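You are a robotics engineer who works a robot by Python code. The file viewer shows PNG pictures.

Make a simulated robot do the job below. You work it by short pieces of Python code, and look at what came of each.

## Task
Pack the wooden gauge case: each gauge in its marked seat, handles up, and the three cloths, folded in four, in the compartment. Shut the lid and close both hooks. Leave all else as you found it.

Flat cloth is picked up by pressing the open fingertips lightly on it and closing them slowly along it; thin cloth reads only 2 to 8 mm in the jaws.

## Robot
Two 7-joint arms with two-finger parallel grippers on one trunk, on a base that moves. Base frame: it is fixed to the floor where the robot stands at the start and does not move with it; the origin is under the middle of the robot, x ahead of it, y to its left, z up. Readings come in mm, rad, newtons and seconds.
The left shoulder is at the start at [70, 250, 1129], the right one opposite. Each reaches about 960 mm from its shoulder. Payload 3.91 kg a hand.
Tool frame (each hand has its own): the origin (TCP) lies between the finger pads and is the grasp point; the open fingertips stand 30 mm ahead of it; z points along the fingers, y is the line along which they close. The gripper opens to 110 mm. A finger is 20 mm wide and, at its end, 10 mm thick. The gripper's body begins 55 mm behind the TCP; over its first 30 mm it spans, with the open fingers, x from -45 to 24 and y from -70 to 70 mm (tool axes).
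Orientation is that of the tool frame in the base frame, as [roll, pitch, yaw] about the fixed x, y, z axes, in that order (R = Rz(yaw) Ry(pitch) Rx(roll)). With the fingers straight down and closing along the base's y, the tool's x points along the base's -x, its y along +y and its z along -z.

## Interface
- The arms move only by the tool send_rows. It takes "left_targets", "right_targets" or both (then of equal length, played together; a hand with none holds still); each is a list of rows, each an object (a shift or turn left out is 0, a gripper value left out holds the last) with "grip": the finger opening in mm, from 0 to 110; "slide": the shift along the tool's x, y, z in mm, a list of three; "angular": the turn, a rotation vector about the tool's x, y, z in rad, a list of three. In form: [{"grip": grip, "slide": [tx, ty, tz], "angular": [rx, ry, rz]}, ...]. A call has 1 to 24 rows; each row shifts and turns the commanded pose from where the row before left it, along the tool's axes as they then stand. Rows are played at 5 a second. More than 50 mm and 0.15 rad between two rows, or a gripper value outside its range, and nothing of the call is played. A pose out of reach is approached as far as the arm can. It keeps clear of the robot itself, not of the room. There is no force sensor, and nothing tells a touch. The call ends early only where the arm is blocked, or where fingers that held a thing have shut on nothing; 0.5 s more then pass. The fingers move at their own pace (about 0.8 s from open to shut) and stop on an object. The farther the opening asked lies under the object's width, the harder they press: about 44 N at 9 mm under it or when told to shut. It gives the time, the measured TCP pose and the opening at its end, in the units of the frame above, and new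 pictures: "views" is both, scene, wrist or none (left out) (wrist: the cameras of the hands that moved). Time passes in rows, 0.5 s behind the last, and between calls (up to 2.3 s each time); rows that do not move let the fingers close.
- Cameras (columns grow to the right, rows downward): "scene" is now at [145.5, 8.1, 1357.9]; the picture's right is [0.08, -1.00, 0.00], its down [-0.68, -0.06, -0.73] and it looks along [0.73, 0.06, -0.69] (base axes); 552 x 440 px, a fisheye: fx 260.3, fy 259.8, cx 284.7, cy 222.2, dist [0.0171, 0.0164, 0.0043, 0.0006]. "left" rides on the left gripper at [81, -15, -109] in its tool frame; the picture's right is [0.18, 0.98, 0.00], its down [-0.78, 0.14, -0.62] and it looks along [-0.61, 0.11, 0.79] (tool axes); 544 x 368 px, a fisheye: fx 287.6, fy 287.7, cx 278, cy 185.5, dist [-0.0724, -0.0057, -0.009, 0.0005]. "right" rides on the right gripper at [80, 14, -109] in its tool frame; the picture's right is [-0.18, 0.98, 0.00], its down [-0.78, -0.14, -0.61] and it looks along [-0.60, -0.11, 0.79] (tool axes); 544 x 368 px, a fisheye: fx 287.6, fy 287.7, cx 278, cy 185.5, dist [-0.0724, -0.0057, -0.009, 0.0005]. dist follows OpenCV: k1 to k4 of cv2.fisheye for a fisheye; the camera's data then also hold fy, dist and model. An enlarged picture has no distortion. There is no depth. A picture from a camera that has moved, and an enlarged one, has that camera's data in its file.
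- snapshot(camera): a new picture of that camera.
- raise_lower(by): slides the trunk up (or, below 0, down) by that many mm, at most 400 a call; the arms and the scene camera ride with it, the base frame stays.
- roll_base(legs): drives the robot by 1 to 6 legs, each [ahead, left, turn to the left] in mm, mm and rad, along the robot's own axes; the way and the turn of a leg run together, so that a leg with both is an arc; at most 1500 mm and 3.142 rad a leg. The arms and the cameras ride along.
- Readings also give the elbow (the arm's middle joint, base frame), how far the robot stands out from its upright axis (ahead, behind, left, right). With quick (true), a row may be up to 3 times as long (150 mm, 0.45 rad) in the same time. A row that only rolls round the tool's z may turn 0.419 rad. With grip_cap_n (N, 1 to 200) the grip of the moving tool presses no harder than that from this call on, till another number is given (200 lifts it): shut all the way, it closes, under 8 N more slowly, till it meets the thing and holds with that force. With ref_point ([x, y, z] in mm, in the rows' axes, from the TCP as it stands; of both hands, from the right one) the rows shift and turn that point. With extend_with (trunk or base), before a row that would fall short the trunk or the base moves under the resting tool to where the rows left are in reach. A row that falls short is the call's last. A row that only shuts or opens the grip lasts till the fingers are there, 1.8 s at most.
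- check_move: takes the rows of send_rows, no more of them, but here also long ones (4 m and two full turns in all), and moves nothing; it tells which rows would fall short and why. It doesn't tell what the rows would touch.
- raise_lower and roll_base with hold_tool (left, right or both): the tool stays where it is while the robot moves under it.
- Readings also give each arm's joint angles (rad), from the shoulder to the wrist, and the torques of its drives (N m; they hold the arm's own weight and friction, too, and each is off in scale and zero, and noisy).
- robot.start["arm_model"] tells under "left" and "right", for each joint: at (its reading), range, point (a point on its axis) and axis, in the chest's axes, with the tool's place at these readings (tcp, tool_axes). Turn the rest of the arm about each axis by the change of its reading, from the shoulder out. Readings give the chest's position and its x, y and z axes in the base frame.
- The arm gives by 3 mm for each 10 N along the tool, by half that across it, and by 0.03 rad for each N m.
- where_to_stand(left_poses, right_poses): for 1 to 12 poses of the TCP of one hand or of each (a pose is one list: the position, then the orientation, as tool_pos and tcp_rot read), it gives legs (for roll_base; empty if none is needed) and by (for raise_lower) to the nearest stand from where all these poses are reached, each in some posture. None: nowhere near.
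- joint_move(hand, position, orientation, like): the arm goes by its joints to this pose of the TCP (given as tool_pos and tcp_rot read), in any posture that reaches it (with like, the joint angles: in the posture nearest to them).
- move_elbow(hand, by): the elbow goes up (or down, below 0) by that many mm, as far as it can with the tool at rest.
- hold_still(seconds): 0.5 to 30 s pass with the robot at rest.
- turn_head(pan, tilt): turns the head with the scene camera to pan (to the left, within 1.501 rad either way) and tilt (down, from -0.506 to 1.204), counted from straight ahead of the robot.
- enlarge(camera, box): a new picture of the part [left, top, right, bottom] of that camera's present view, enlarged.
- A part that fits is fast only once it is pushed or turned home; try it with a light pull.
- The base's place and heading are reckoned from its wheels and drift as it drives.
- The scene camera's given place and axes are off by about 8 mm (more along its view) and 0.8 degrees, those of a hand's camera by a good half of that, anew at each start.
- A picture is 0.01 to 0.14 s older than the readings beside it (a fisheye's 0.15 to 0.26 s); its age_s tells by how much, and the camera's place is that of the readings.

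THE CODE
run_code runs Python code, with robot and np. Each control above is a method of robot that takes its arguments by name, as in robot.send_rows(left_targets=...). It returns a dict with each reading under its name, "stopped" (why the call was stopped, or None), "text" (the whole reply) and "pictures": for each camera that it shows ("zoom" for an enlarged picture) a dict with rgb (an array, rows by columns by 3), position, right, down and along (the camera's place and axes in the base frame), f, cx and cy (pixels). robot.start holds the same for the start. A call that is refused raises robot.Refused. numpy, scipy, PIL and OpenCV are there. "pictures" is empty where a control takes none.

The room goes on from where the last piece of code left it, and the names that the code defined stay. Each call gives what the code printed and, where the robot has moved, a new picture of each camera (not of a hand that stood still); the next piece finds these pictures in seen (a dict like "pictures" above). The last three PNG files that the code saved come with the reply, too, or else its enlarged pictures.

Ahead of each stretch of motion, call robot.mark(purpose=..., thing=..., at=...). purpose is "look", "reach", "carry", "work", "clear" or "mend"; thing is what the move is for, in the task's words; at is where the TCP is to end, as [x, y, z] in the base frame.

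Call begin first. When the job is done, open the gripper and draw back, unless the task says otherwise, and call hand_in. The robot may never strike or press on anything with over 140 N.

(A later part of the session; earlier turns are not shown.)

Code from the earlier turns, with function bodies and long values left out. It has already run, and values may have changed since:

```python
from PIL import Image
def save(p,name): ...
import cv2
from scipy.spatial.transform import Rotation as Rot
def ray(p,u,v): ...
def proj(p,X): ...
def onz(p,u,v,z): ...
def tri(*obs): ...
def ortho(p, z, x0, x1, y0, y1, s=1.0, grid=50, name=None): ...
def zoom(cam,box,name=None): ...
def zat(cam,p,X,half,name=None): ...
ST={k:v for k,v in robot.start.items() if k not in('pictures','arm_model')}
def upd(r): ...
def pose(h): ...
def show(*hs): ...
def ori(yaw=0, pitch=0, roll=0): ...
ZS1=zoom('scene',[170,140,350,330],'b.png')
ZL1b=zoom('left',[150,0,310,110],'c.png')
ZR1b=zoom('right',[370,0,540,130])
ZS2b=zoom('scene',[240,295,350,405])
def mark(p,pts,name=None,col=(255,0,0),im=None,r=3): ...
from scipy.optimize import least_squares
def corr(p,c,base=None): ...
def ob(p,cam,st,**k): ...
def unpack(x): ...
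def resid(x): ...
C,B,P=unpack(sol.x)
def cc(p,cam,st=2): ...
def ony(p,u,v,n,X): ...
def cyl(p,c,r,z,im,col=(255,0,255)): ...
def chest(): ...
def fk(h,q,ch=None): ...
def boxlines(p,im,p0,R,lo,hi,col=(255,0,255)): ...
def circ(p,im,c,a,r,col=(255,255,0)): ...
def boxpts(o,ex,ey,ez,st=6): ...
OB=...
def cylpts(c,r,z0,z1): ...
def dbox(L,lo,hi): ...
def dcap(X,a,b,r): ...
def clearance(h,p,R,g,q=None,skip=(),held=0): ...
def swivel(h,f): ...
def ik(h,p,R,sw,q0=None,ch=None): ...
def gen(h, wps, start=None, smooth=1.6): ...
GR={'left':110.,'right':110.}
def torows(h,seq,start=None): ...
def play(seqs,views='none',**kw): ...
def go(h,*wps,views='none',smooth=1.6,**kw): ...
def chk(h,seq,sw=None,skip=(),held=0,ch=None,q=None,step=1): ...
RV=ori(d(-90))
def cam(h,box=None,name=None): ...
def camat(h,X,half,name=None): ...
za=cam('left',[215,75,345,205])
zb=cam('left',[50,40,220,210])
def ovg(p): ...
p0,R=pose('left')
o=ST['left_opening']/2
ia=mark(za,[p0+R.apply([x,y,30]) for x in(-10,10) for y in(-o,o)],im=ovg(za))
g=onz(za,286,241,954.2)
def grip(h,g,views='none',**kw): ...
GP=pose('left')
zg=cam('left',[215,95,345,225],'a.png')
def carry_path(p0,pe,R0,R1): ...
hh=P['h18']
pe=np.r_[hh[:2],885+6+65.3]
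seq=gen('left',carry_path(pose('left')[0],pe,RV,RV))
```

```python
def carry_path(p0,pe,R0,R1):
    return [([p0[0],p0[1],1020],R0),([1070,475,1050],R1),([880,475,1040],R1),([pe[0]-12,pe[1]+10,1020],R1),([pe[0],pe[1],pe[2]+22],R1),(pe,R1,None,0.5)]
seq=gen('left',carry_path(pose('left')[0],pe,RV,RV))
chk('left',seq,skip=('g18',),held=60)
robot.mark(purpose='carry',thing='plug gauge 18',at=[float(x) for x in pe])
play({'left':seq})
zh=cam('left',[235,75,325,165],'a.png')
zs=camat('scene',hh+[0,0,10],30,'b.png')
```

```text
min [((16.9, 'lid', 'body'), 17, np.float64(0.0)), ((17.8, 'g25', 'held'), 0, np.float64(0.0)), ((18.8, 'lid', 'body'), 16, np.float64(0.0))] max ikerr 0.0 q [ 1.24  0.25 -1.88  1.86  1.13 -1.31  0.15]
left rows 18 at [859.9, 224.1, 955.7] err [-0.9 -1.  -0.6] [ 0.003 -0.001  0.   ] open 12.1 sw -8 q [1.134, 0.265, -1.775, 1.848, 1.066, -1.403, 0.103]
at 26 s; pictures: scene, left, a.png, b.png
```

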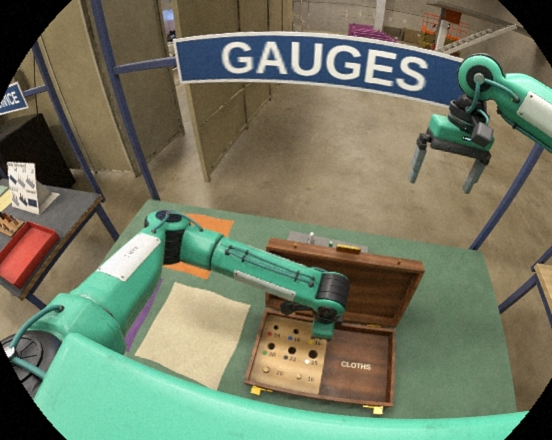

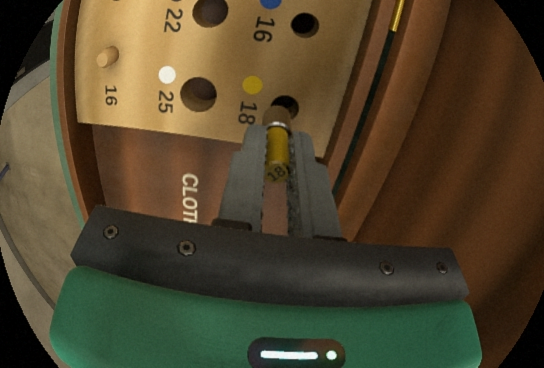

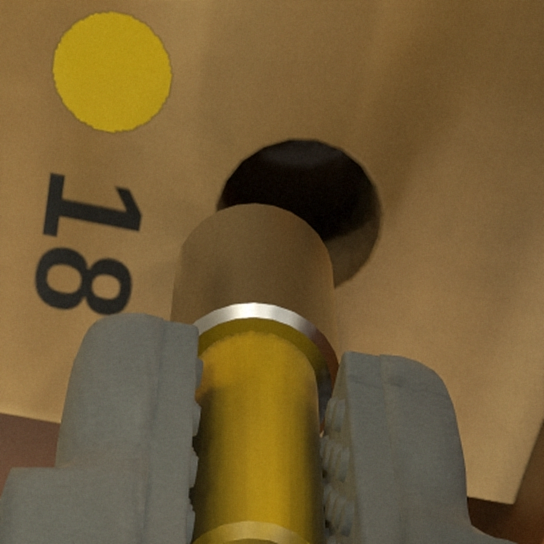

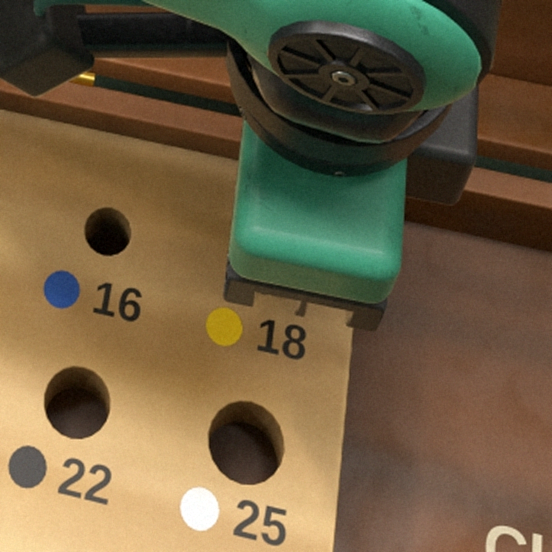

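```python
from scipy.ndimage import map_coordinates, gaussian_filter
def edges(p,uv,nrm,w,sig=1.0):
    img=np.sqrt(p['rgb'].astype(float)); H,W=img.shape[:2]
    s=np.arange(-w-2,w+2.01,0.25); out=[]; st=[]
    for a,n in zip(uv,nrm):
        t=np.array([-n[1],n[0]])
        pts=a+s[:,None,None]*n+np.arange(-2,3)[None,:,None]*t
        if pts[...,0].min()<1 or pts[...,1].min()<1 or pts[...,0].max()>W-2 or pts[...,1].max()>H-2: out.append([np.nan]*2); st.append(0); continue
        pr=np.stack([map_coordinates(img[...,c],[pts[...,1],pts[...,0]],order=1).mean(1) for c in range(3)],-1)**2
        gr=np.linalg.norm(gaussian_filter(pr,(sig*4,0),order=(1,0)),axis=1)*4; gr[:8]=0; gr[-8:]=0
        i=gr.argmax(); out.append(a+s[i]*n); st.append(gr[i])
    return np.array(out),np.array(st)
def rays(p,uv):
    D=((uv[:,0]-p['cx'])/p['f'])[:,None]*p['right']+((uv[:,1]-p['cy'])/p['f'])[:,None]*p['down']+p['along']
    return D/np.linalg.norm(D,axis=1)[:,None]
def circ_edges(p,c,r,w,ang=None,n=48):
    t=np.linspace(0,2*np.pi,n,endpoint=False) if ang is None else np.linspace(ang[0],ang[1],n)
    f=lambda t: proj(p,np.c_[c[0]+r*np.cos(t),c[1]+r*np.sin(t),np.full(len(t),c[2])])
    uv=f(t); T=f(t+1e-3)-uv; T/=np.linalg.norm(T,axis=1)[:,None]
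    e,s=edges(p,uv,np.c_[T[:,1],-T[:,0]],w); ok=np.isfinite(e[:,0])&(s>2.5); return e[ok]
def fitc(p,c,r,ws=(14,5,2.5),ang=None,fixr=False,im=None):
    c=np.array(c,float)
    for w in ws:
        e=circ_edges(p,c,r,w,ang)
        if len(e)<10: return None
        D=rays(p,e); X=p['position']+D*((c[2]-p['position'][2])/D[:,2])[:,None]
        s=least_squares(lambda x:np.linalg.norm(X[:,:2]-x[:2],axis=1)-(r if fixr else x[2]),[c[0],c[1],r],loss='cauchy',f_scale=0.3 if w>6 else 0.12)
        c[:2]=s.x[:2]; r=r if fixr else s.x[2]
    if im is not None:
        for a in e: cv2.circle(im,(int(round(a[0])),int(round(a[1]))),1,(255,0,0),-1)
    return c,r,np.mean(np.abs(s.fun)<0.25),len(e)
zw=cam('left',[150,0,330,130]); im=zw['rgb'].copy()
c=onz(zh,112,72,885); off=c-P['d18']; off[2]=0; print(off)
for n,r in [('d18',7),('d25',7),('h25',13),('h16',8.5),('h22',11.5),('d16',7)]:
    print(n,fitc(zw,np.r_[P[n][:2],885]+off,r,im=im),P[n])
im2=zh['rgb'].copy()
print(fitc(zh,np.r_[P['d18'][:2],885]+off,7,im=im2)); print(fitc(zh,np.r_[P['h18'][:2],885]+off,9.5,ang=(-0.8,2.8),im=im2))
Image.fromarray(np.hstack([im,im2])).save('a.png')
# layout from the earlier top view
p=cc(ZL1b,'left',1)
for n in (14,16,18,20,22,25): print(n,fitc(p,np.r_[P['h%d'%n][:2],885],n/2+.5,ws=(4,2)),fitc(p,np.r_[P['d%d'%n][:2],885],7,ws=(4,2)))
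```

```text
[4.539 3.791 0.   ]
d18 (array([841.157, 242.031, 885.   ]), np.float64(6.2033505171982135), np.float64(1.0), 48) [836.724 238.308 885.018]
d25 (array([783.903, 243.29 , 885.   ]), np.float64(6.2696489207676125), np.float64(1.0), 48) [776.942 239.806 884.756]
h25 (array([806.727, 230.769, 885.   ]), np.float64(12.58998397926042), np.float64(1.0), 48) [800.027 226.756 885.826]
h16 (array([865.291, 287.003, 885.   ]), np.float64(8.375073061757929), np.float64(1.0), 48) [862.351 285.279 884.833]
h22 (array([807.758, 288.1  , 885.   ]), np.float64(11.189078042486116), np.float64(1.0), 48) [801.642 286.644 885.744]
d16 (array([842.313, 299.7  , 885.   ]), np.float64(6.341982762057018), np.float64(1.0), 48) [838.281 298.804 885.2  ]
(array([841.241, 242.008, 885.   ]), np.float64(6.246472979071635), np.float64(1.0), 48)
(array([864.189, 229.423, 885.   ]), np.float64(9.317602852931186), np.float64(1.0), 48)
14 (array([863.687, 345.594, 885.   ]), np.float64(7.745147764443552), np.float64(1.0), 48) (array([839.765, 359.315, 885.   ]), np.float64(6.611443106151866), np.float64(1.0), 48)
16 (array([862.315, 285.262, 885.   ]), np.float64(8.766838127258733), np.float64(1.0), 48) (array([838.402, 298.612, 885.   ]), np.float64(6.576722068746322), np.float64(1.0), 48)
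18 (array([860.92, 224.89, 885.  ]), np.float64(9.789434521020949), np.float64(1.0), 48) (array([837.001, 238.17 , 885.   ]), np.float64(6.4816659246795725), np.float64(1.0), 48)
20 (array([803.304, 347.021, 885.   ]), np.float64(10.77605081904662), np.float64(1.0), 48) (array([779.554, 360.698, 885.   ]), np.float64(6.613873922924492), np.float64(1.0), 48)
22 (array([801.967, 286.647, 885.   ]), np.float64(11.790138568030953), np.float64(1.0), 48) (array([778.202, 299.982, 885.   ]), np.float64(6.5947435523088345), np.float64(1.0), 48)
25 (array([800.597, 226.278, 885.   ]), np.float64(13.284319274017472), np.float64(1.0), 48) (array([776.816, 239.562, 885.   ]), np.float64(6.5530923325339625), np.float64(1.0), 48)
at 26 s; pictures: a.png
```

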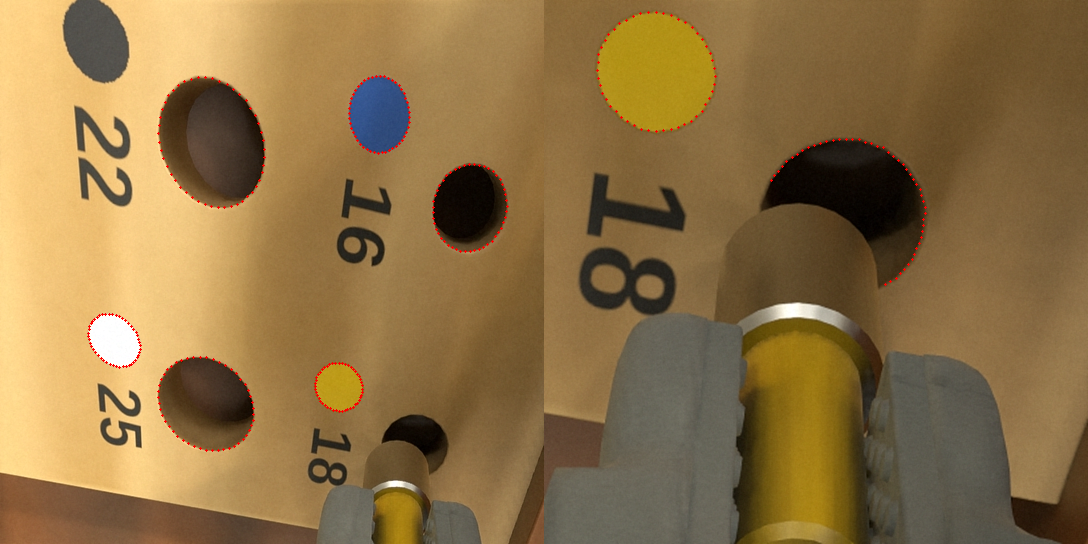

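```python
LAY={}
for i,n in enumerate((14,16,18,20,22,25)):
    LAY['h%d'%n]=(np.array([-60.*(i//3),-60.*(i%3)]),n/2+0.7); LAY['d%d'%n]=(np.array([-60.*(i//3)-24,-60.*(i%3)+12.8]),6.5)
def layxy(bl,n):
    c,s=np.cos(bl[3]),np.sin(bl[3]); a=LAY[n][0]; return np.array([bl[0]+c*a[0]-s*a[1],bl[1]+s*a[0]+c*a[1],bl[2]])
def fitblock(ps,bl,names,ws=(10,4,2),ims=None,verbose=True):
    bl=np.array(bl,float)
    for w in ws:
        E=[]
        for k,p in enumerate(ps):
            for n in names:
                e=circ_edges(p,layxy(bl,n),LAY[n][1],w)
                if len(e)>8: E.append((k,n,e,rays(p,e)))
        def rs(b):
            r=[]
            for k,n,e,D in E:
                o=ps[k]['position']; X=o+D*((b[2]-o[2])/D[:,2])[:,None]; r.append(np.linalg.norm((X-layxy(b,n))[:,:2],axis=1)-LAY[n][1])
            return np.concatenate(r)
        s=least_squares(rs,bl,loss='cauchy',f_scale=0.6 if w>6 else 0.15,x_scale=[1,1,1,.01]); bl=s.x
    if ims is not None:
        for k,n,e,D in E: cyl(ps[k],layxy(bl,n),LAY[n][1],bl[2],ims[k],(255,0,0))
    if verbose: print('block',bl.round(3),'inliers',np.mean(np.abs(s.fun)<0.25).round(2),len(s.fun))
    return bl
ALL=list(LAY)
p=cc(ZL1b,'left',1); b1=fitblock([p],[863.6,345.6,885,-0.023],ALL)
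for n in ALL: print(n,(fitc(p,layxy(b1,n),LAY[n][1],ws=(3,2))[0]-layxy(b1,n)).round(2)[:2],end=' ')
print()
fitblock([cc(ZS2b,'scene')],[863.6,345.6,885,-0.023],ALL); fitblock([cc(ZS1,'scene',1)],[863.6,345.6,885,-0.023],ALL,ws=(3,2)); fitblock([zs],[863.6,345.6,885,-0.023],['h16','d16','d18','h22','h25','d22','d25']);fitblock([cc(ZR1b,'right',1)],[863.6,345.6,885,-0.023],ALL)
```

```text
block [863.102 345.596 887.675  -0.023] inliers 0.96 576
h14 [-0.02 -0.03] d14 [-0.08  0.24] h16 [-0.02  0.  ] d16 [-0.06 -0.07] h18 [-0.05  0.03] d18 [-0.1  -0.13] h20 [-0.01 -0.  ] d20 [0.11 0.23] h22 [0.02 0.01] d22 [ 0.11 -0.07] h25 [0.02 0.04] d25 [ 0.11 -0.1 ] 
block [863.332 345.269 886.81   -0.023] inliers 0.97 576
block [862.59  345.226 886.955  -0.024] inliers 0.44 576
block [864.238 345.636 886.563  -0.023] inliers 1.0 336
block [866.796 345.753 886.541  -0.026] inliers 0.34 576
at 26 s; pictures: none, as the robot has not moved
```

```python
for n in ALL:
    if n[0]=='d':
        e=(fitc(p,layxy(b1,n),LAY[n][1],ws=(3,2))[0]-layxy(b1,n))[:2]; LAY[n]=(LAY[n][0]+e,6.5)
ims=[zw['rgb'].copy(),zh['rgb'].copy()]
bl=fitblock([zw,zh],[864.5,349.5,877.3,-0.023],['d18','d25','h25','h16','h22','d16','d22'],ims=ims)
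print('hole',layxy(bl,'h18'),fitc(zh,layxy(bl,'h18'),9.7,ang=(-0.8,2.8),ws=(4,2)))
def sil(p,c,r,z0,z1,n=12):
    o=p['position']; v=c[:2]-o[:2]; D=np.linalg.norm(v); a0=np.arctan2(-v[1],-v[0]); b=np.arccos(r/D); out=[]
    for s in(-1,1):
        q=c[:2]+r*np.array([np.cos(a0+s*b),np.sin(a0+s*b)]); uv=proj(p,np.c_[np.tile(q,(n,1)),np.linspace(z0,z1,n)]); T=uv[-1]-uv[0]; T/=np.linalg.norm(T); out.append((uv,np.tile([T[1],-T[0]],(n,1))))
    return out,a0,b
def fitplug(p,c,r,ws=(12,5,2.5),im=None,zs=(2,9),verbose=True):
    c=np.array(c,float); o=p['position']
    for w in ws:
        S,a0,b=sil(p,c,r,c[2]+zs[0],c[2]+zs[1]); E=[]
        for uv,nr in S:
            e,s=edges(p,uv,nr,w); E.append(e[np.isfinite(e[:,0])&(s>0.8)])
        eb=circ_edges(p,c,r,w,ang=(a0-1.3,a0+1.3),n=40); es=np.vstack(E); Ds=rays(p,es); Db=rays(p,eb)
        def rs(x):
            n=np.c_[Ds[:,1],-Ds[:,0]]; n/=np.linalg.norm(n,axis=1)[:,None]
            X=o+Db*((x[2]-o[2])/Db[:,2])[:,None]
            return np.r_[np.abs(n@(x[:2]-o[:2]))-r,np.linalg.norm(X[:,:2]-x[:2],axis=1)-r]
        s=least_squares(rs,c,loss='cauchy',f_scale=0.4 if w>6 else 0.1); c=s.x
    if im is not None:
        for a in np.vstack([es,eb]): cv2.circle(im,(int(round(a[0])),int(round(a[1]))),1,(0,255,0),-1)
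        cyl(p,c,r,c[2],im,(0,255,255))
    if verbose: print('plug',c.round(2),'inl',np.mean(np.abs(s.fun)<0.15).round(2),len(s.fun))
    return c
p0,R=pose('left')
c=fitplug(zh,p0+[0,0,-65.3],9,im=ims[1]); print('rel tcp',c-p0,'to hole',layxy(bl,'h18')-c)
Image.fromarray(np.hstack(ims)).save('a.png')
img=zg['rgb'].copy(); cg=fitplug(zg,GP[0]+[0,0,-65.3],9,im=img); print(cg-GP[0])
Image.fromarray(np.hstack([img,ims[1]])).save('b.png')
```

```text
block [867.279 346.491 877.601  -0.02 ] inliers 0.97 375
hole [864.903 226.515 877.601] (array([864.996, 226.474, 877.601]), np.float64(9.716599451224658), np.float64(1.0), 48)
plug [860.11 223.24 889.03] inl 0.92 64
rel tcp [  0.207  -0.864 -66.671] to hole [  4.796   3.279 -11.428]
plug [1184.33  326.26  883.91] inl 0.7 64
[  1.331  -4.137 -75.886]
at 26 s; pictures: a.png, b.png
```

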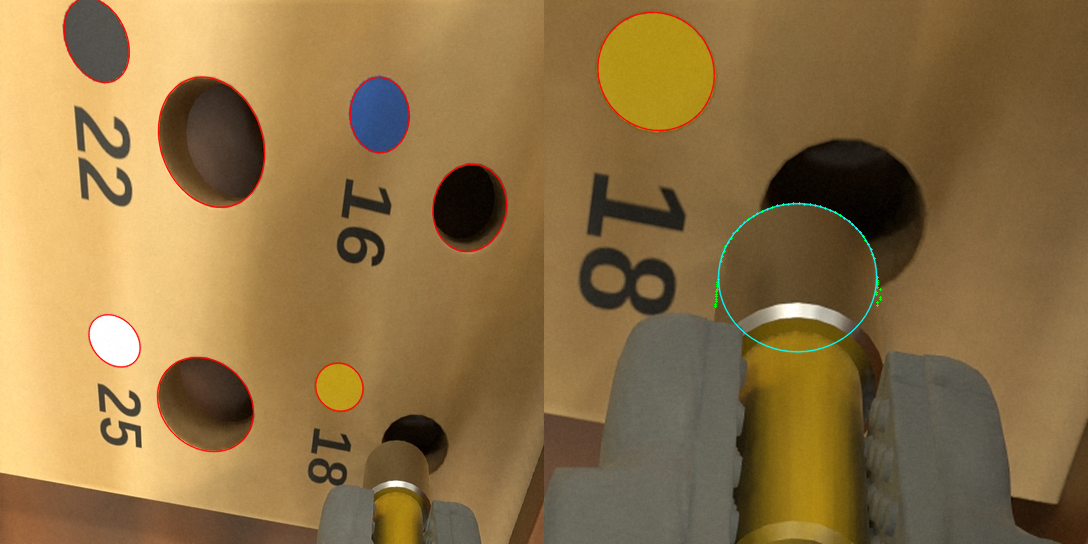

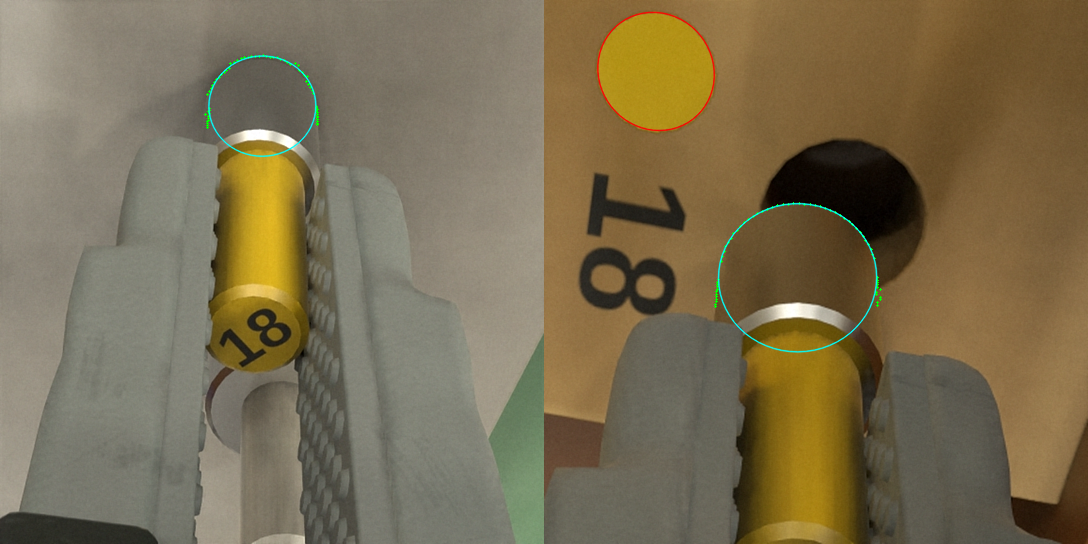

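```python
rel=np.array([0.2,-0.5,-66.])
tgt=layxy(bl,'h18')-rel+[0,0,2.5]
play({'left':[(tgt+[0,0,3],RV,3),(tgt,RV,3)]})
def seatview(h,n,bl,rel,name='a.png',zsil=(2,9)):
    p0,R=pose(h); c=p0+rel
    zh=camat(h,c,45); names=[k for k in ALL if k!='h%d'%n]
    zw=camat(h,(c+layxy(bl,'h22')+layxy(bl,'h16'))/3,100)
    ims=[zw['rgb'].copy(),zh['rgb'].copy()]
    bl=fitblock([zw,zh],bl,names,ims=ims)
    cyl(zh,layxy(bl,'h%d'%n),n/2+.7,bl[2],ims[1],(255,0,0))
    c=fitplug(zh,c,n/2,im=ims[1],zs=zsil); print('rel tcp',(c-p0).round(2),'to hole',(layxy(bl,'h%d'%n)-c).round(2),'hole-tcp',(layxy(bl,'h%d'%n)-p0).round(2))
    Image.fromarray(np.hstack(ims)).save(name); Image.fromarray(zh['rgb']).save('raw.png')
    return bl,c-p0
bl,rl=seatview('left',18,bl,rel)
```

```text
left rows 2 at [863.8, 226.0, 951.5] err [-0.9 -1.   5.4] [-0.004  0.004 -0.002] open 12.1 sw -7 q [1.14, 0.271, -1.787, 1.831, 1.075, -1.377, 0.086]
block [867.817 347.029 883.521  -0.02 ] inliers 0.94 352
plug [863.49 224.77 884.77] inl 1.0 64
rel tcp [ -0.31  -1.23 -66.73] to hole [ 1.91  2.29 -1.25] hole-tcp [  1.6    1.05 -67.98]
at 27 s; pictures: scene, left, a.png, raw.png
```

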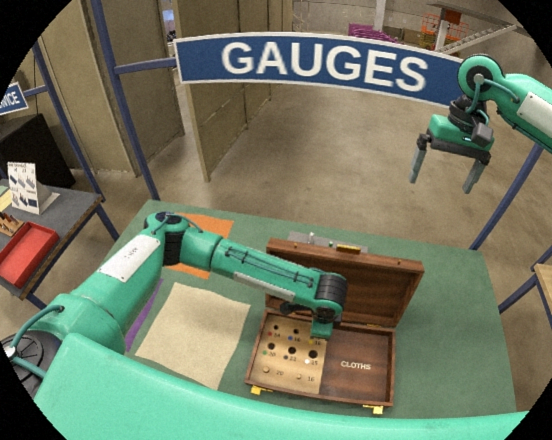

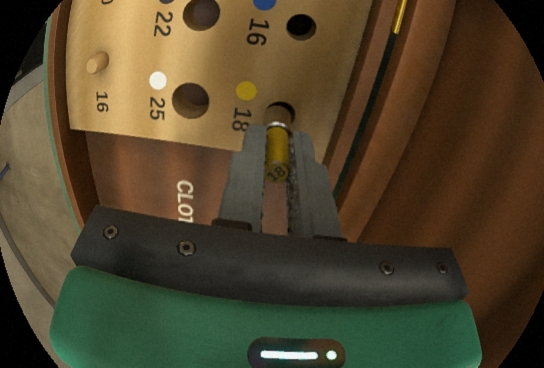

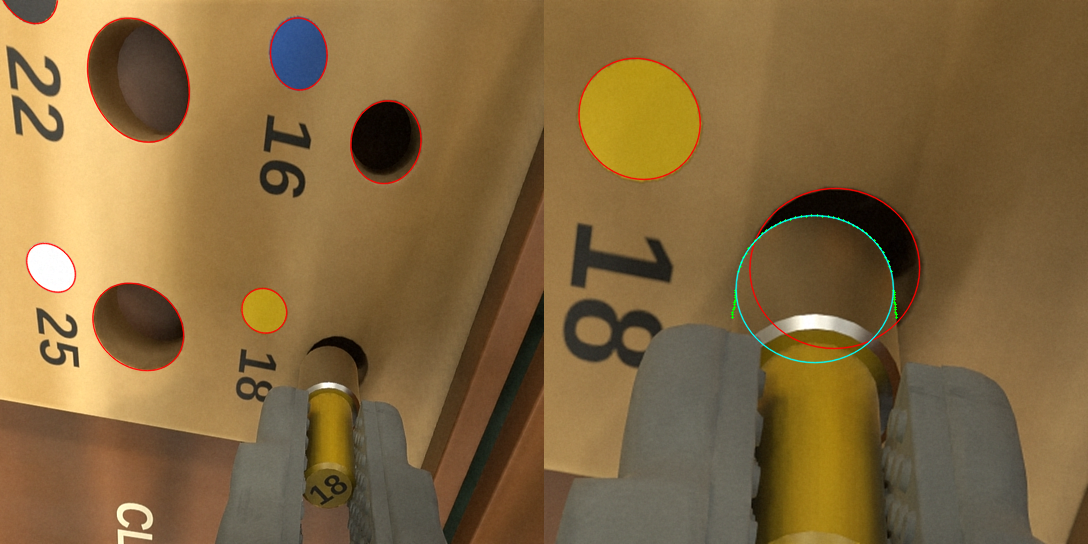

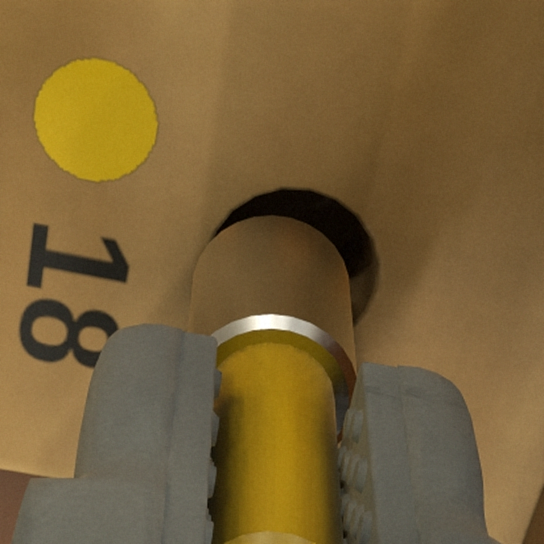

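```python
print(ST['text'])
print(fk('left',[1.134, 0.265, -1.775, 1.848, 1.066, -1.403, 0.103])[0],fk('left',ST['left_joint angles'])[0])
zs2=camat('scene',hh+[0,0,10],30)
print(zs['position'],zs2['position'],zh['position'],cam('left')['position'])
fitblock([zs2],[863.6,345.6,885,-0.023],['h16','d16','d18','h22','h25','d22','d25'])
Image.fromarray(np.hstack([zs['rgb'],zs2['rgb']])).save('a.png')
```

```text
t: 27.0
left_tool_pos: [863.8, 226.0, 951.5]
left_tcp_rot: [-3.138, 0.004, 1.569]
left_opening: 12.1
left_joint angles: [1.14, 0.271, -1.787, 1.831, 1.075, -1.377, 0.086]
left_joint torques: [13.96, -0.08, 4.13, 0.77, -0.93, -0.14, 0.12]
left_elbow: [876.0, 589.0, 1221.8]
right_tool_pos: [1003.7, 44.3, 1376.1]
right_tcp_rot: [-3.14, -0.004, 3.141]
right_opening: 110.0
right_joint angles: [2.025, 0.756, -1.7, 1.789, -1.211, 1.682, -2.114]
right_joint torques: [19.19, -6.59, 8.82, -4.91, 0.09, 0.25, -0.21]
right_elbow: [795.0, -258.9, 1520.9]
left joints allow a turn about the tool's z of: [3.316, -3.84]
trunk travel left (down, up): [-824.0, 116.0]
robot x, y, heading: [451.7, 253.0, -0.002]
stands out: [610.0, 290.0, 400.0, 590.0]
chest position: [454.8, 251.4, 1389.3]
chest axes: [[1.0, -0.0033, -0.0023], [0.0033, 1.0, 0.0007], [0.0023, -0.0007, 1.0]]
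head pan, tilt: [0.201, 0.799]
[855.864 223.332 958.977] [861.371 226.266 953.46 ]
[ 590.041  270.427 1621.449] [ 587.428  270.427 1622.142] [ 845.298  298.403 1058.191] [ 849.466  301.067 1053.727]
block [863.277 345.705 887.143  -0.023] inliers 1.0 336
at 27 s; pictures: a.png
```

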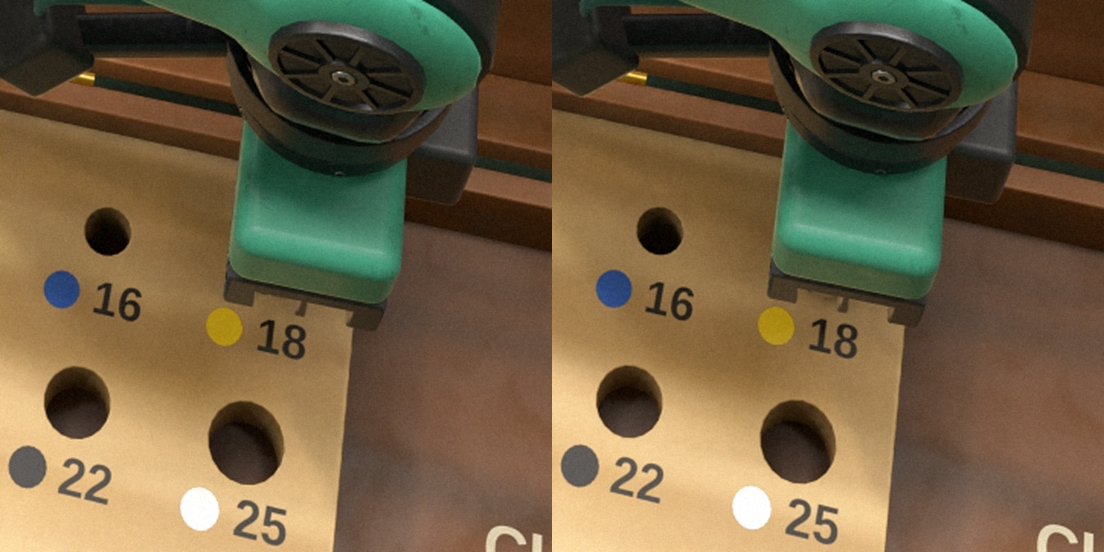

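```python
r=upd(robot.hold_still(seconds=0.5)); show('left'); print(ST['left_joint torques'])
bl,rl=seatview('left',18,bl,rel)
```

```text
left [864.1, 226.0, 951.5] [-3.136, 0.003, 1.567] open 12.1 elbow [876.0, 589.0, 1221.8] q [1.14, 0.271, -1.785, 1.831, 1.079, -1.377, 0.084]
[13.55, 0.69, 3.75, 0.86, -1.24, -0.29, 0.12]
block [867.523 346.933 883.833  -0.02 ] inliers 0.94 351
plug [863.45 224.84 885.32] inl 0.98 64
rel tcp [ -0.65  -1.16 -66.18] to hole [ 1.7   2.12 -1.49] hole-tcp [  1.05   0.96 -67.67]
at 28 s; pictures: scene, a.png, raw.png
```

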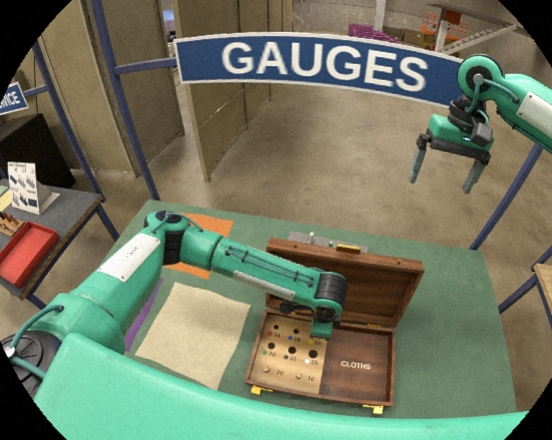

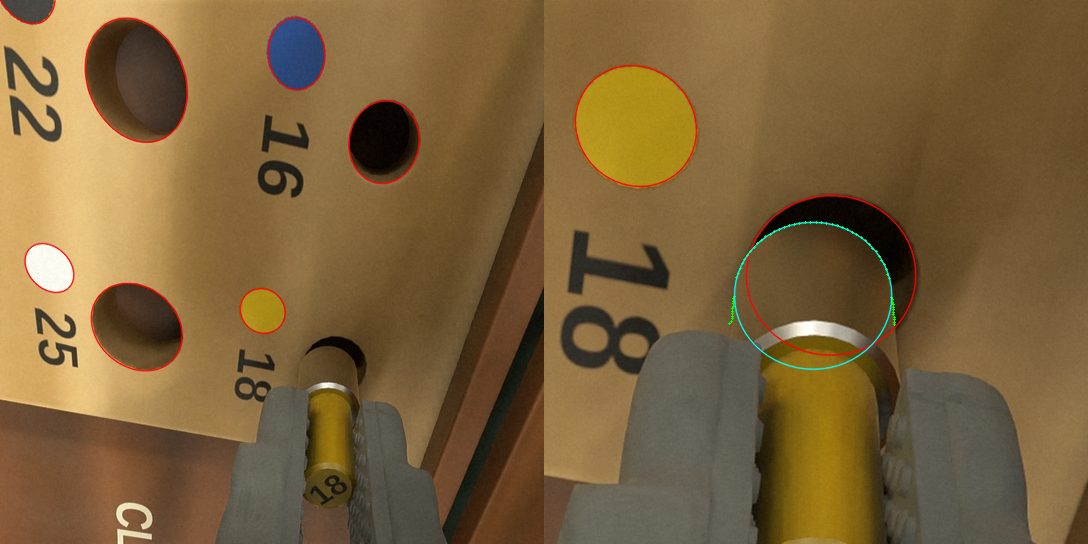

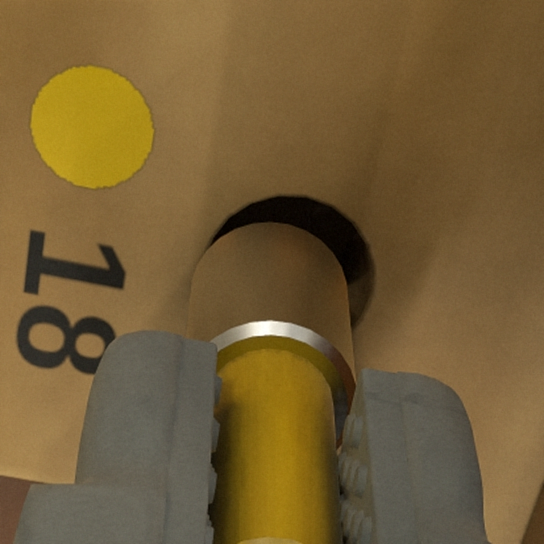

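```python
robot.mark(purpose='carry',thing='plug gauge 18',at=[865.7,228,926])
p0,R=pose('left'); t=p0+[1.5,2.0,2.0]
play({'left':[(t,RV,3),(t,RV,3),(t,RV,3)]}); print(ST['left_joint torques'])
bl,rl=seatview('left',18,bl,rel)
```

```text
left rows 3 at [866.3, 228.8, 947.8] err [ 0.7  0.8 -5.7] [-0.002 -0.002  0.003] open 12.1 sw -7 q [1.136, 0.278, -1.791, 1.833, 1.065, -1.372, 0.091]
[17.49, -0.19, 8.12, 3.63, -0.41, -0.83, 0.04]
block [867.912 346.915 884.32   -0.023] inliers 0.93 347
plug [865.96 227.57 883.25] inl 0.72 64
rel tcp [ -0.34  -1.23 -64.55] to hole [-0.8  -0.62  1.07] hole-tcp [ -1.14  -1.85 -63.48]
at 29 s; pictures: scene, left, a.png, raw.png
```

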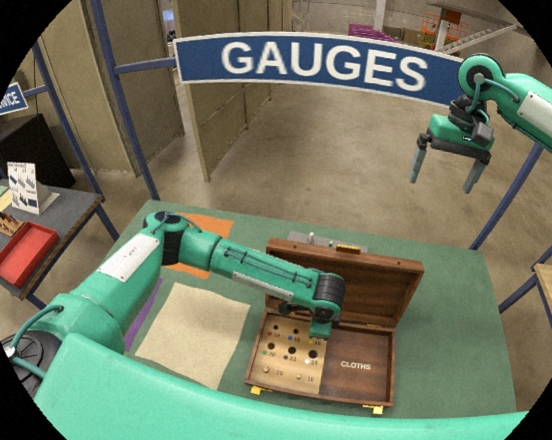

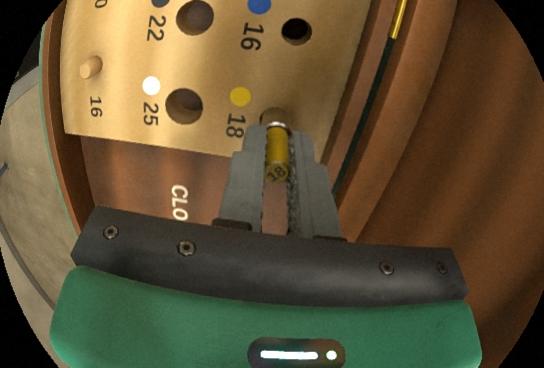

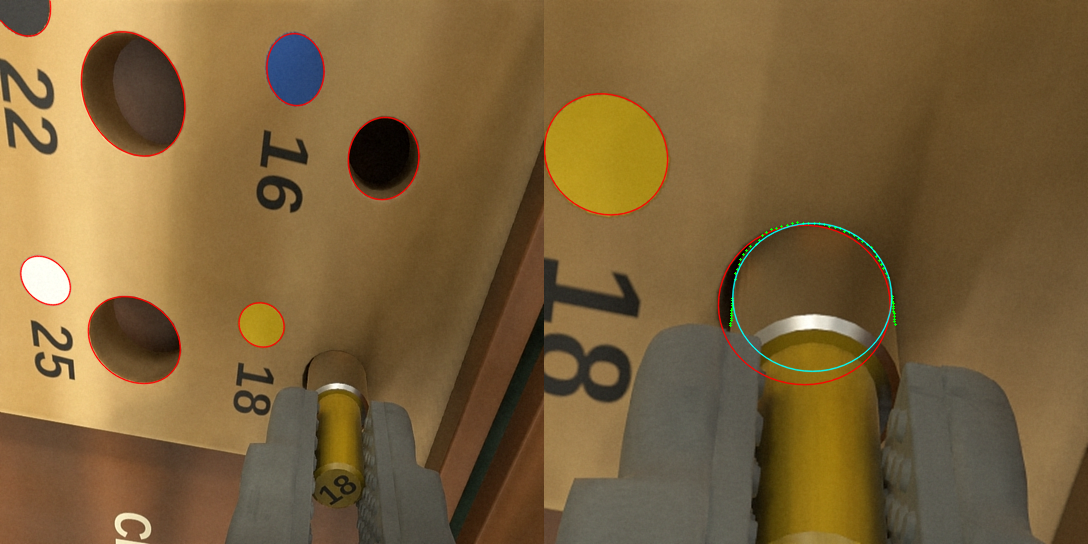

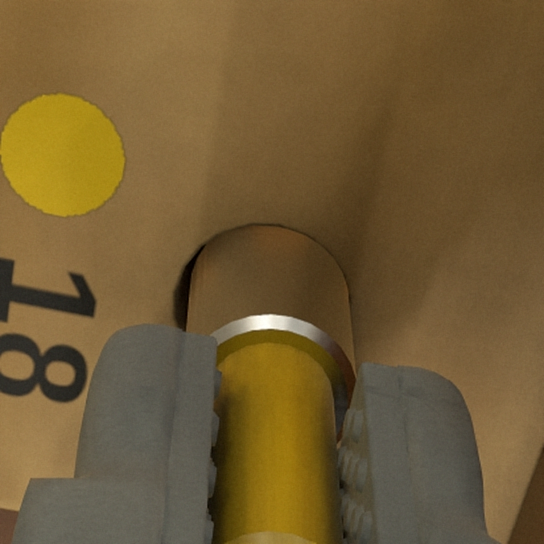

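```python
CMD={h:pose(h) for h in('left','right')}
def sync(*hs):
    for h in hs or('left','right'): CMD[h]=pose(h)
_gen=gen;_torows=torows
def gen(h,wps,start=None,smooth=1.6): return _gen(h,wps,start or (*CMD[h],GR[h]),smooth)
def torows(h,seq,start=None): return _torows(h,seq,start or CMD[h])
_play=play
def play(seqs,views='none',settle=0,**kw):
    seqs={h:s+[s[-1]]*settle for h,s in seqs.items()}
    r=_play(seqs,views,**kw)
    for h,s in seqs.items(): CMD[h]=pose(h) if r.get('stopped') else s[-1][:2]
    return r
def go(h,*wps,views='none',smooth=1.6,settle=0,**kw): return play({h:gen(h,wps,smooth=smooth)},views,settle,**kw)
p0,R=CMD['left']; t=p0+[-0.8,-0.7,0]
play({'left':[(t+[0,0,-5],R,3),(t+[0,0,-12],R,3),(t+[0,0,-16],R,3)]},settle=1); print(ST['left_joint torques'])
za=cam('left',[215,75,345,205],'a.png')
```

```text
left rows 4 at [866.0, 228.4, 932.1] err [0.5 0.3 0.3] [ 0.005 -0.004  0.002] open 12.1 sw -7 q [1.115, 0.269, -1.805, 1.805, 1.04, -1.356, 0.086]
[16.06, -2.89, 7.14, 5.09, -0.08, -0.26, 0.08]
at 29 s; pictures: scene, left, a.png
```

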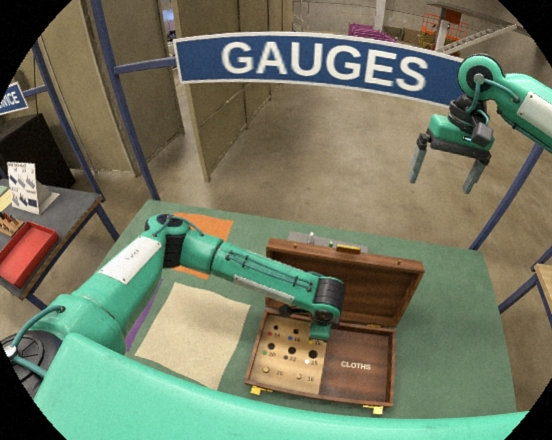

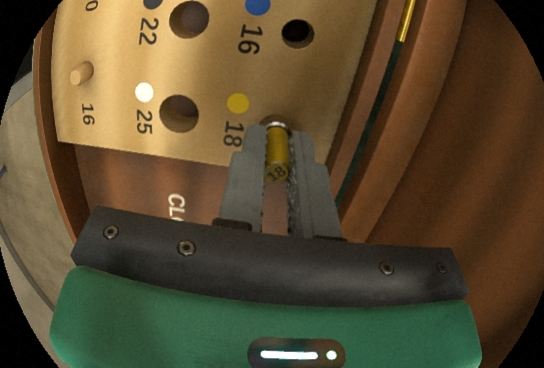

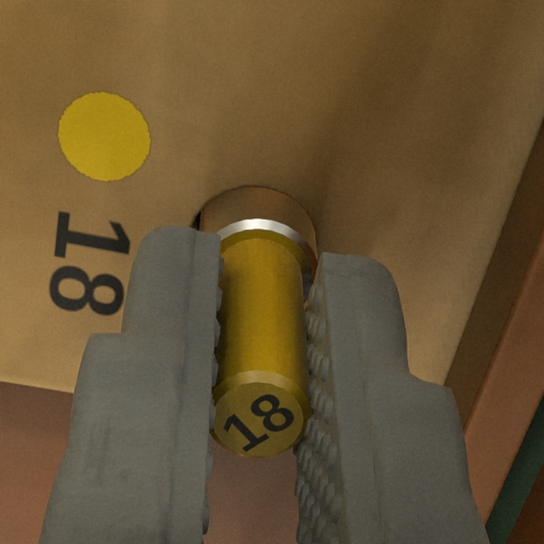

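```python
zw=cam('left',[140,0,330,140]); im=zw['rgb'].copy()
bl2=fitblock([zw],bl,['d18','d25','h25','h16','h22'])
for n in (25,22,16):
    for dp,col in((20,(0,255,255)),(25,(255,0,255))):
        c=layxy(bl2,'h%d'%n); cyl(zw,c,n/2+.7,c[2]-dp,im,col)
Image.fromarray(im).resize((1088,1088),Image.BICUBIC).save('a.png')
```

```text
block [867.48  346.784 879.787  -0.02 ] inliers 0.92 240
at 29 s; pictures: a.png
```

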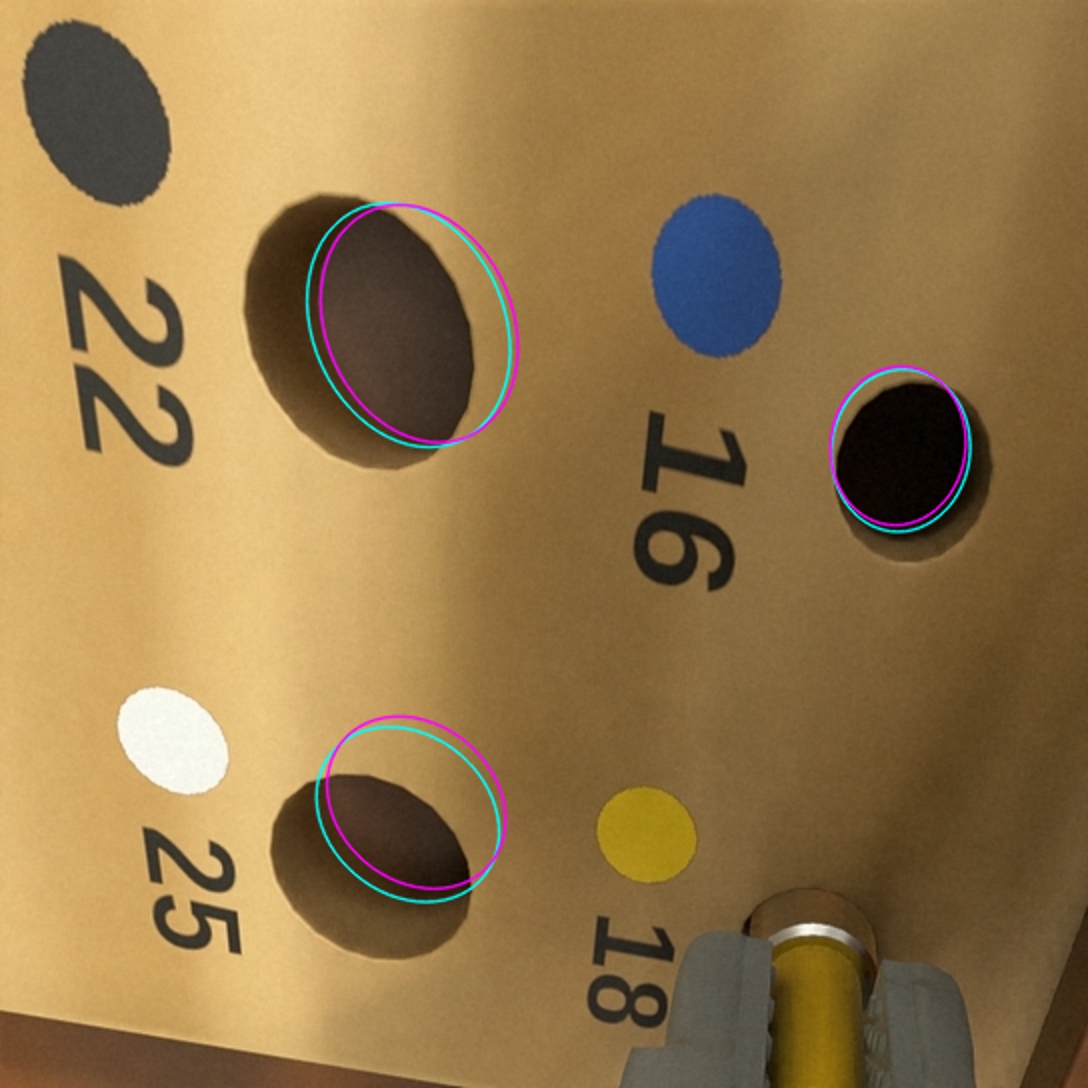

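```python
p0,R=CMD['left']
play({'left':[(p0+[0,0,-4.6],R,3),(p0+[0,0,-4.6],R,3),(p0+[0,0,-4.6],R,34)]})
def seated(n):
    OB.pop('g%d'%n,None); OB['s%d'%n]=cylpts(P['h%d'%n],7,885,923)
seated(18)
def back_path(p0,pe,R0,R1,g=36):
    return [([p0[0],p0[1],985],R0,g),([min(p0[0],855)-10,p0[1]+12,1015],R0),([880,475,1040],R0),([1070,475,1050],R1),([pe[0],pe[1],1025],R1),([pe[0],pe[1],pe[2]+25],R1),(pe,R1,None,0.6)]
pe=np.array([1193.2,289.2,960])
seq=gen('left',back_path(CMD['left'][0],pe,RV,RV))
chk('left',seq,skip=('g25','s18'))
robot.mark(purpose='reach',thing='plug gauge 25',at=[float(x) for x in pe])
play({'left':seq},settle=2)
za=cam('left',[215,95,345,225],'a.png'); zs=camat('scene',P['h22'],35,'b.png')
```

```text
left rows 3 at [865.6, 228.4, 927.7] err [0.1 0.3 0.5] [ 0.005 -0.002  0.002] open 34.2 sw -7 q [1.11, 0.267, -1.808, 1.796, 1.037, -1.353, 0.082]
min [((8.8, 'lid', 'body'), 0, np.float64(0.0)), ((22.1, 'lid', 'body'), 1, np.float64(0.0)), ((24.3, 'lid', 'body'), 12, np.float64(0.0))] max ikerr 0.0 q [ 1.22  0.05 -1.54  0.69  1.33 -1.31 -0.89]
left rows 22 at [1193.5, 289.7, 961.5] err [0.3 0.5 1.5] [ 0.005 -0.007  0.003] open 34.2 sw -1 q [1.258, 0.051, -1.646, 0.712, 1.421, -1.272, -0.867]
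at 35 s; pictures: scene, left, a.png, b.png
```

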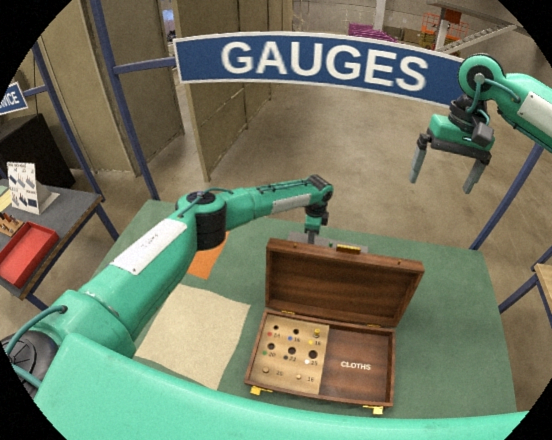

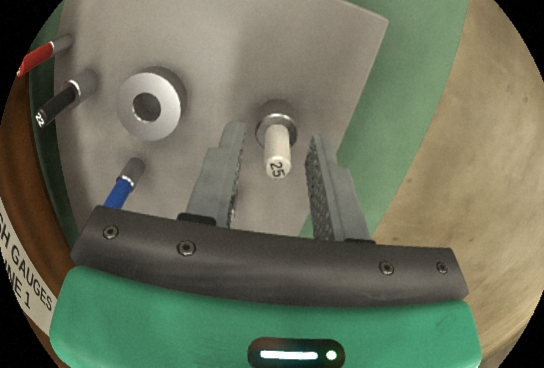

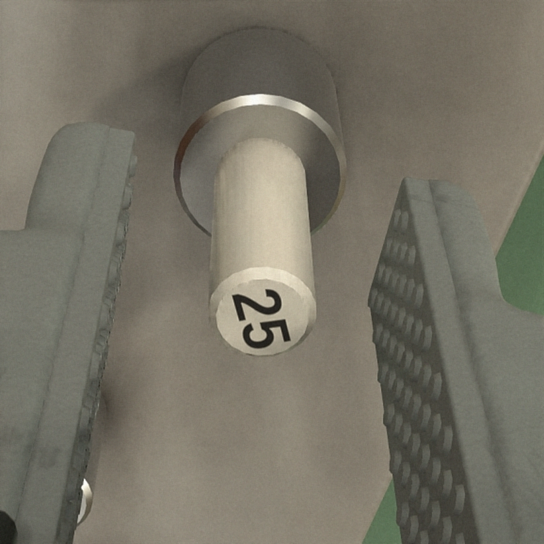

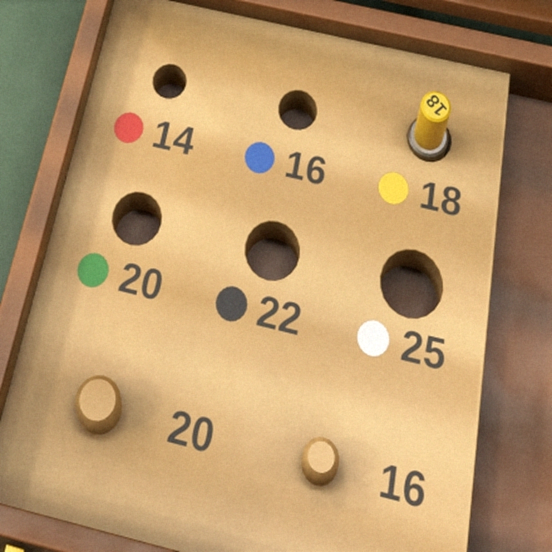

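```python
def blend(h,a=0.6):
    p,R=pose(h); CMD[h]=(CMD[h][0]*(1-0.8)+0.8*p,Rot.from_rotvec(a*(R*CMD[h][1].inv()).as_rotvec())*CMD[h][1])
blend('left',0.8)
zw25=cam('left',[0,20,200,220]); V25=(zw25,pose('left'))
grip('left',3)
BL=np.array([867.7,346.9,884,-0.021]); rel=np.array([-0.4,-1.0,-69.2])
pe=layxy(BL,'h25')-rel+[0,0,4]
seq=gen('left',carry_path(CMD['left'][0],pe,CMD['left'][1],RV))
chk('left',seq,skip=('g25',),held=60)
robot.mark(purpose='carry',thing='plug gauge 25',at=[float(x) for x in pe-[0,0,29]])
play({'left':seq},settle=3)
bl,rl=seatview('left',25,BL,rel+[0,0,1.3])
```

```text
left opening 12.1 [1193.9, 290.8, 962.3]
min [((22.9, 'lid', 'body'), 5, np.float64(0.0)), ((36.4, 's18', 'held'), 17, np.float64(0.0)), ((36.4, 's18', 'held'), 18, np.float64(0.0))] max ikerr 0.0 q [ 1.23  0.23 -1.94  1.98  1.07 -1.32  0.31]
left rows 22 at [805.6, 230.3, 957.5] err [0.  1.1 0.3] [ 0.002 -0.    -0.006] open 12.1 sw -10 q [1.103, 0.274, -1.812, 1.979, 1.004, -1.44, 0.229]
block [867.916 347.475 883.982  -0.021] inliers 0.95 374
plug [805.29 229.   888.08] inl 0.92 64
rel tcp [ -0.31  -1.3  -69.42] to hole [ 0.16 -0.26 -4.1 ] hole-tcp [ -0.15  -1.56 -73.52]
at 40 s; pictures: scene, left, a.png, raw.png
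```

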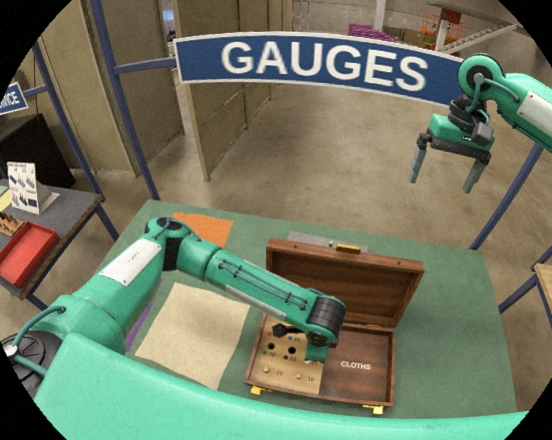

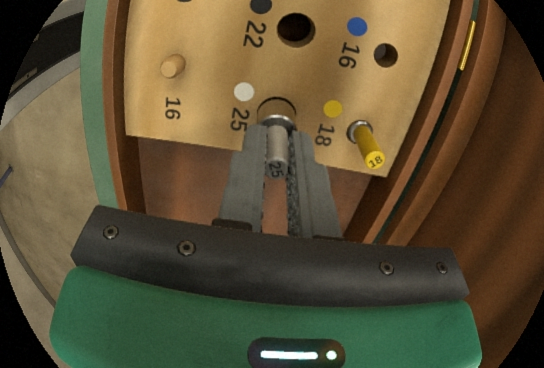

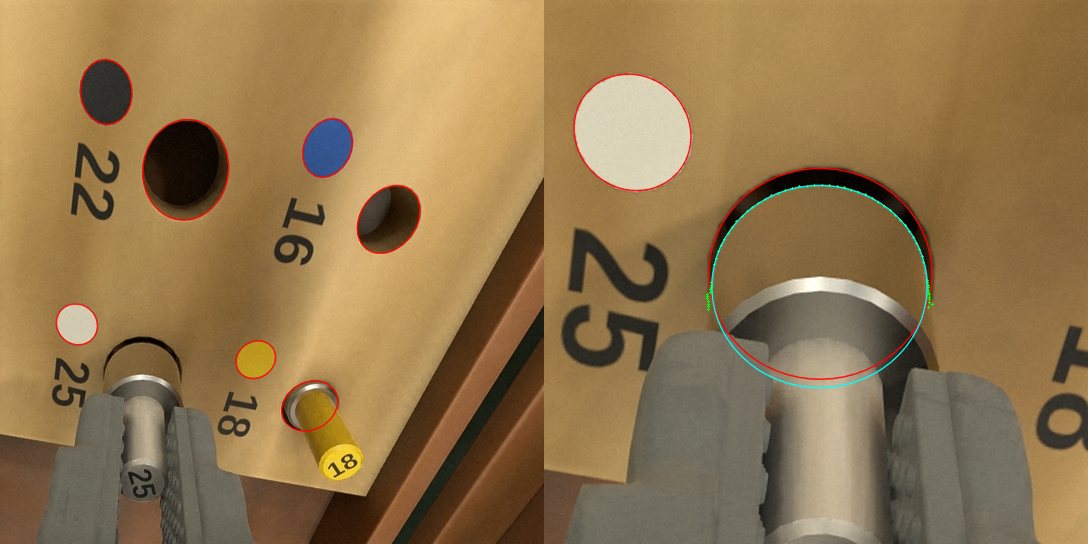

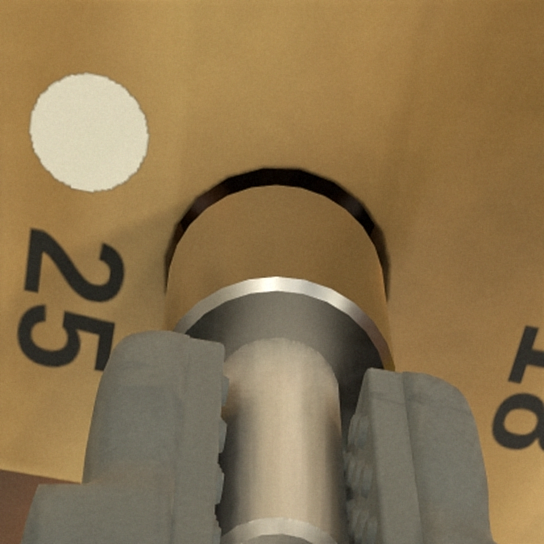

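```python
def insert(h,dxy,gap):
    p0,R=CMD[h]; m0=pose(h)[0]; t=p0+[dxy[0],dxy[1],0]; g=GR[h]
    zs=[-gap*0.4,-gap-1.5,-gap-7,-gap-16,-gap-24.6]
    if np.hypot(*dxy)>0.8: zs=[-gap*0.2]+zs
    play({h:[(t+[0,0,z],R,g) for z in zs]},settle=2)
    short=pose(h)[0][2]-(m0[2]+zs[-1]); print('short by',round(short,1),ST[h+'_joint torques']); return short
insert('left',[0.15,-0.2],2.8)
za=cam('left',[215,75,345,205],'a.png')
im=zw25['rgb'].copy(); Image.fromarray(ovg(zw25)).save('b.png')
```

```text
left rows 7 at [805.8, 230.2, 930.0] err [0.1 1.2 0.2] [ 0.002 -0.    -0.006] open 12.1 sw -10 q [1.073, 0.267, -1.848, 1.927, 0.965, -1.395, 0.215]
short by -0.1 [14.48, -2.64, 6.66, 6.14, -0.04, -0.22, 0.07]
at 42 s; pictures: scene, left, a.png, b.png
```

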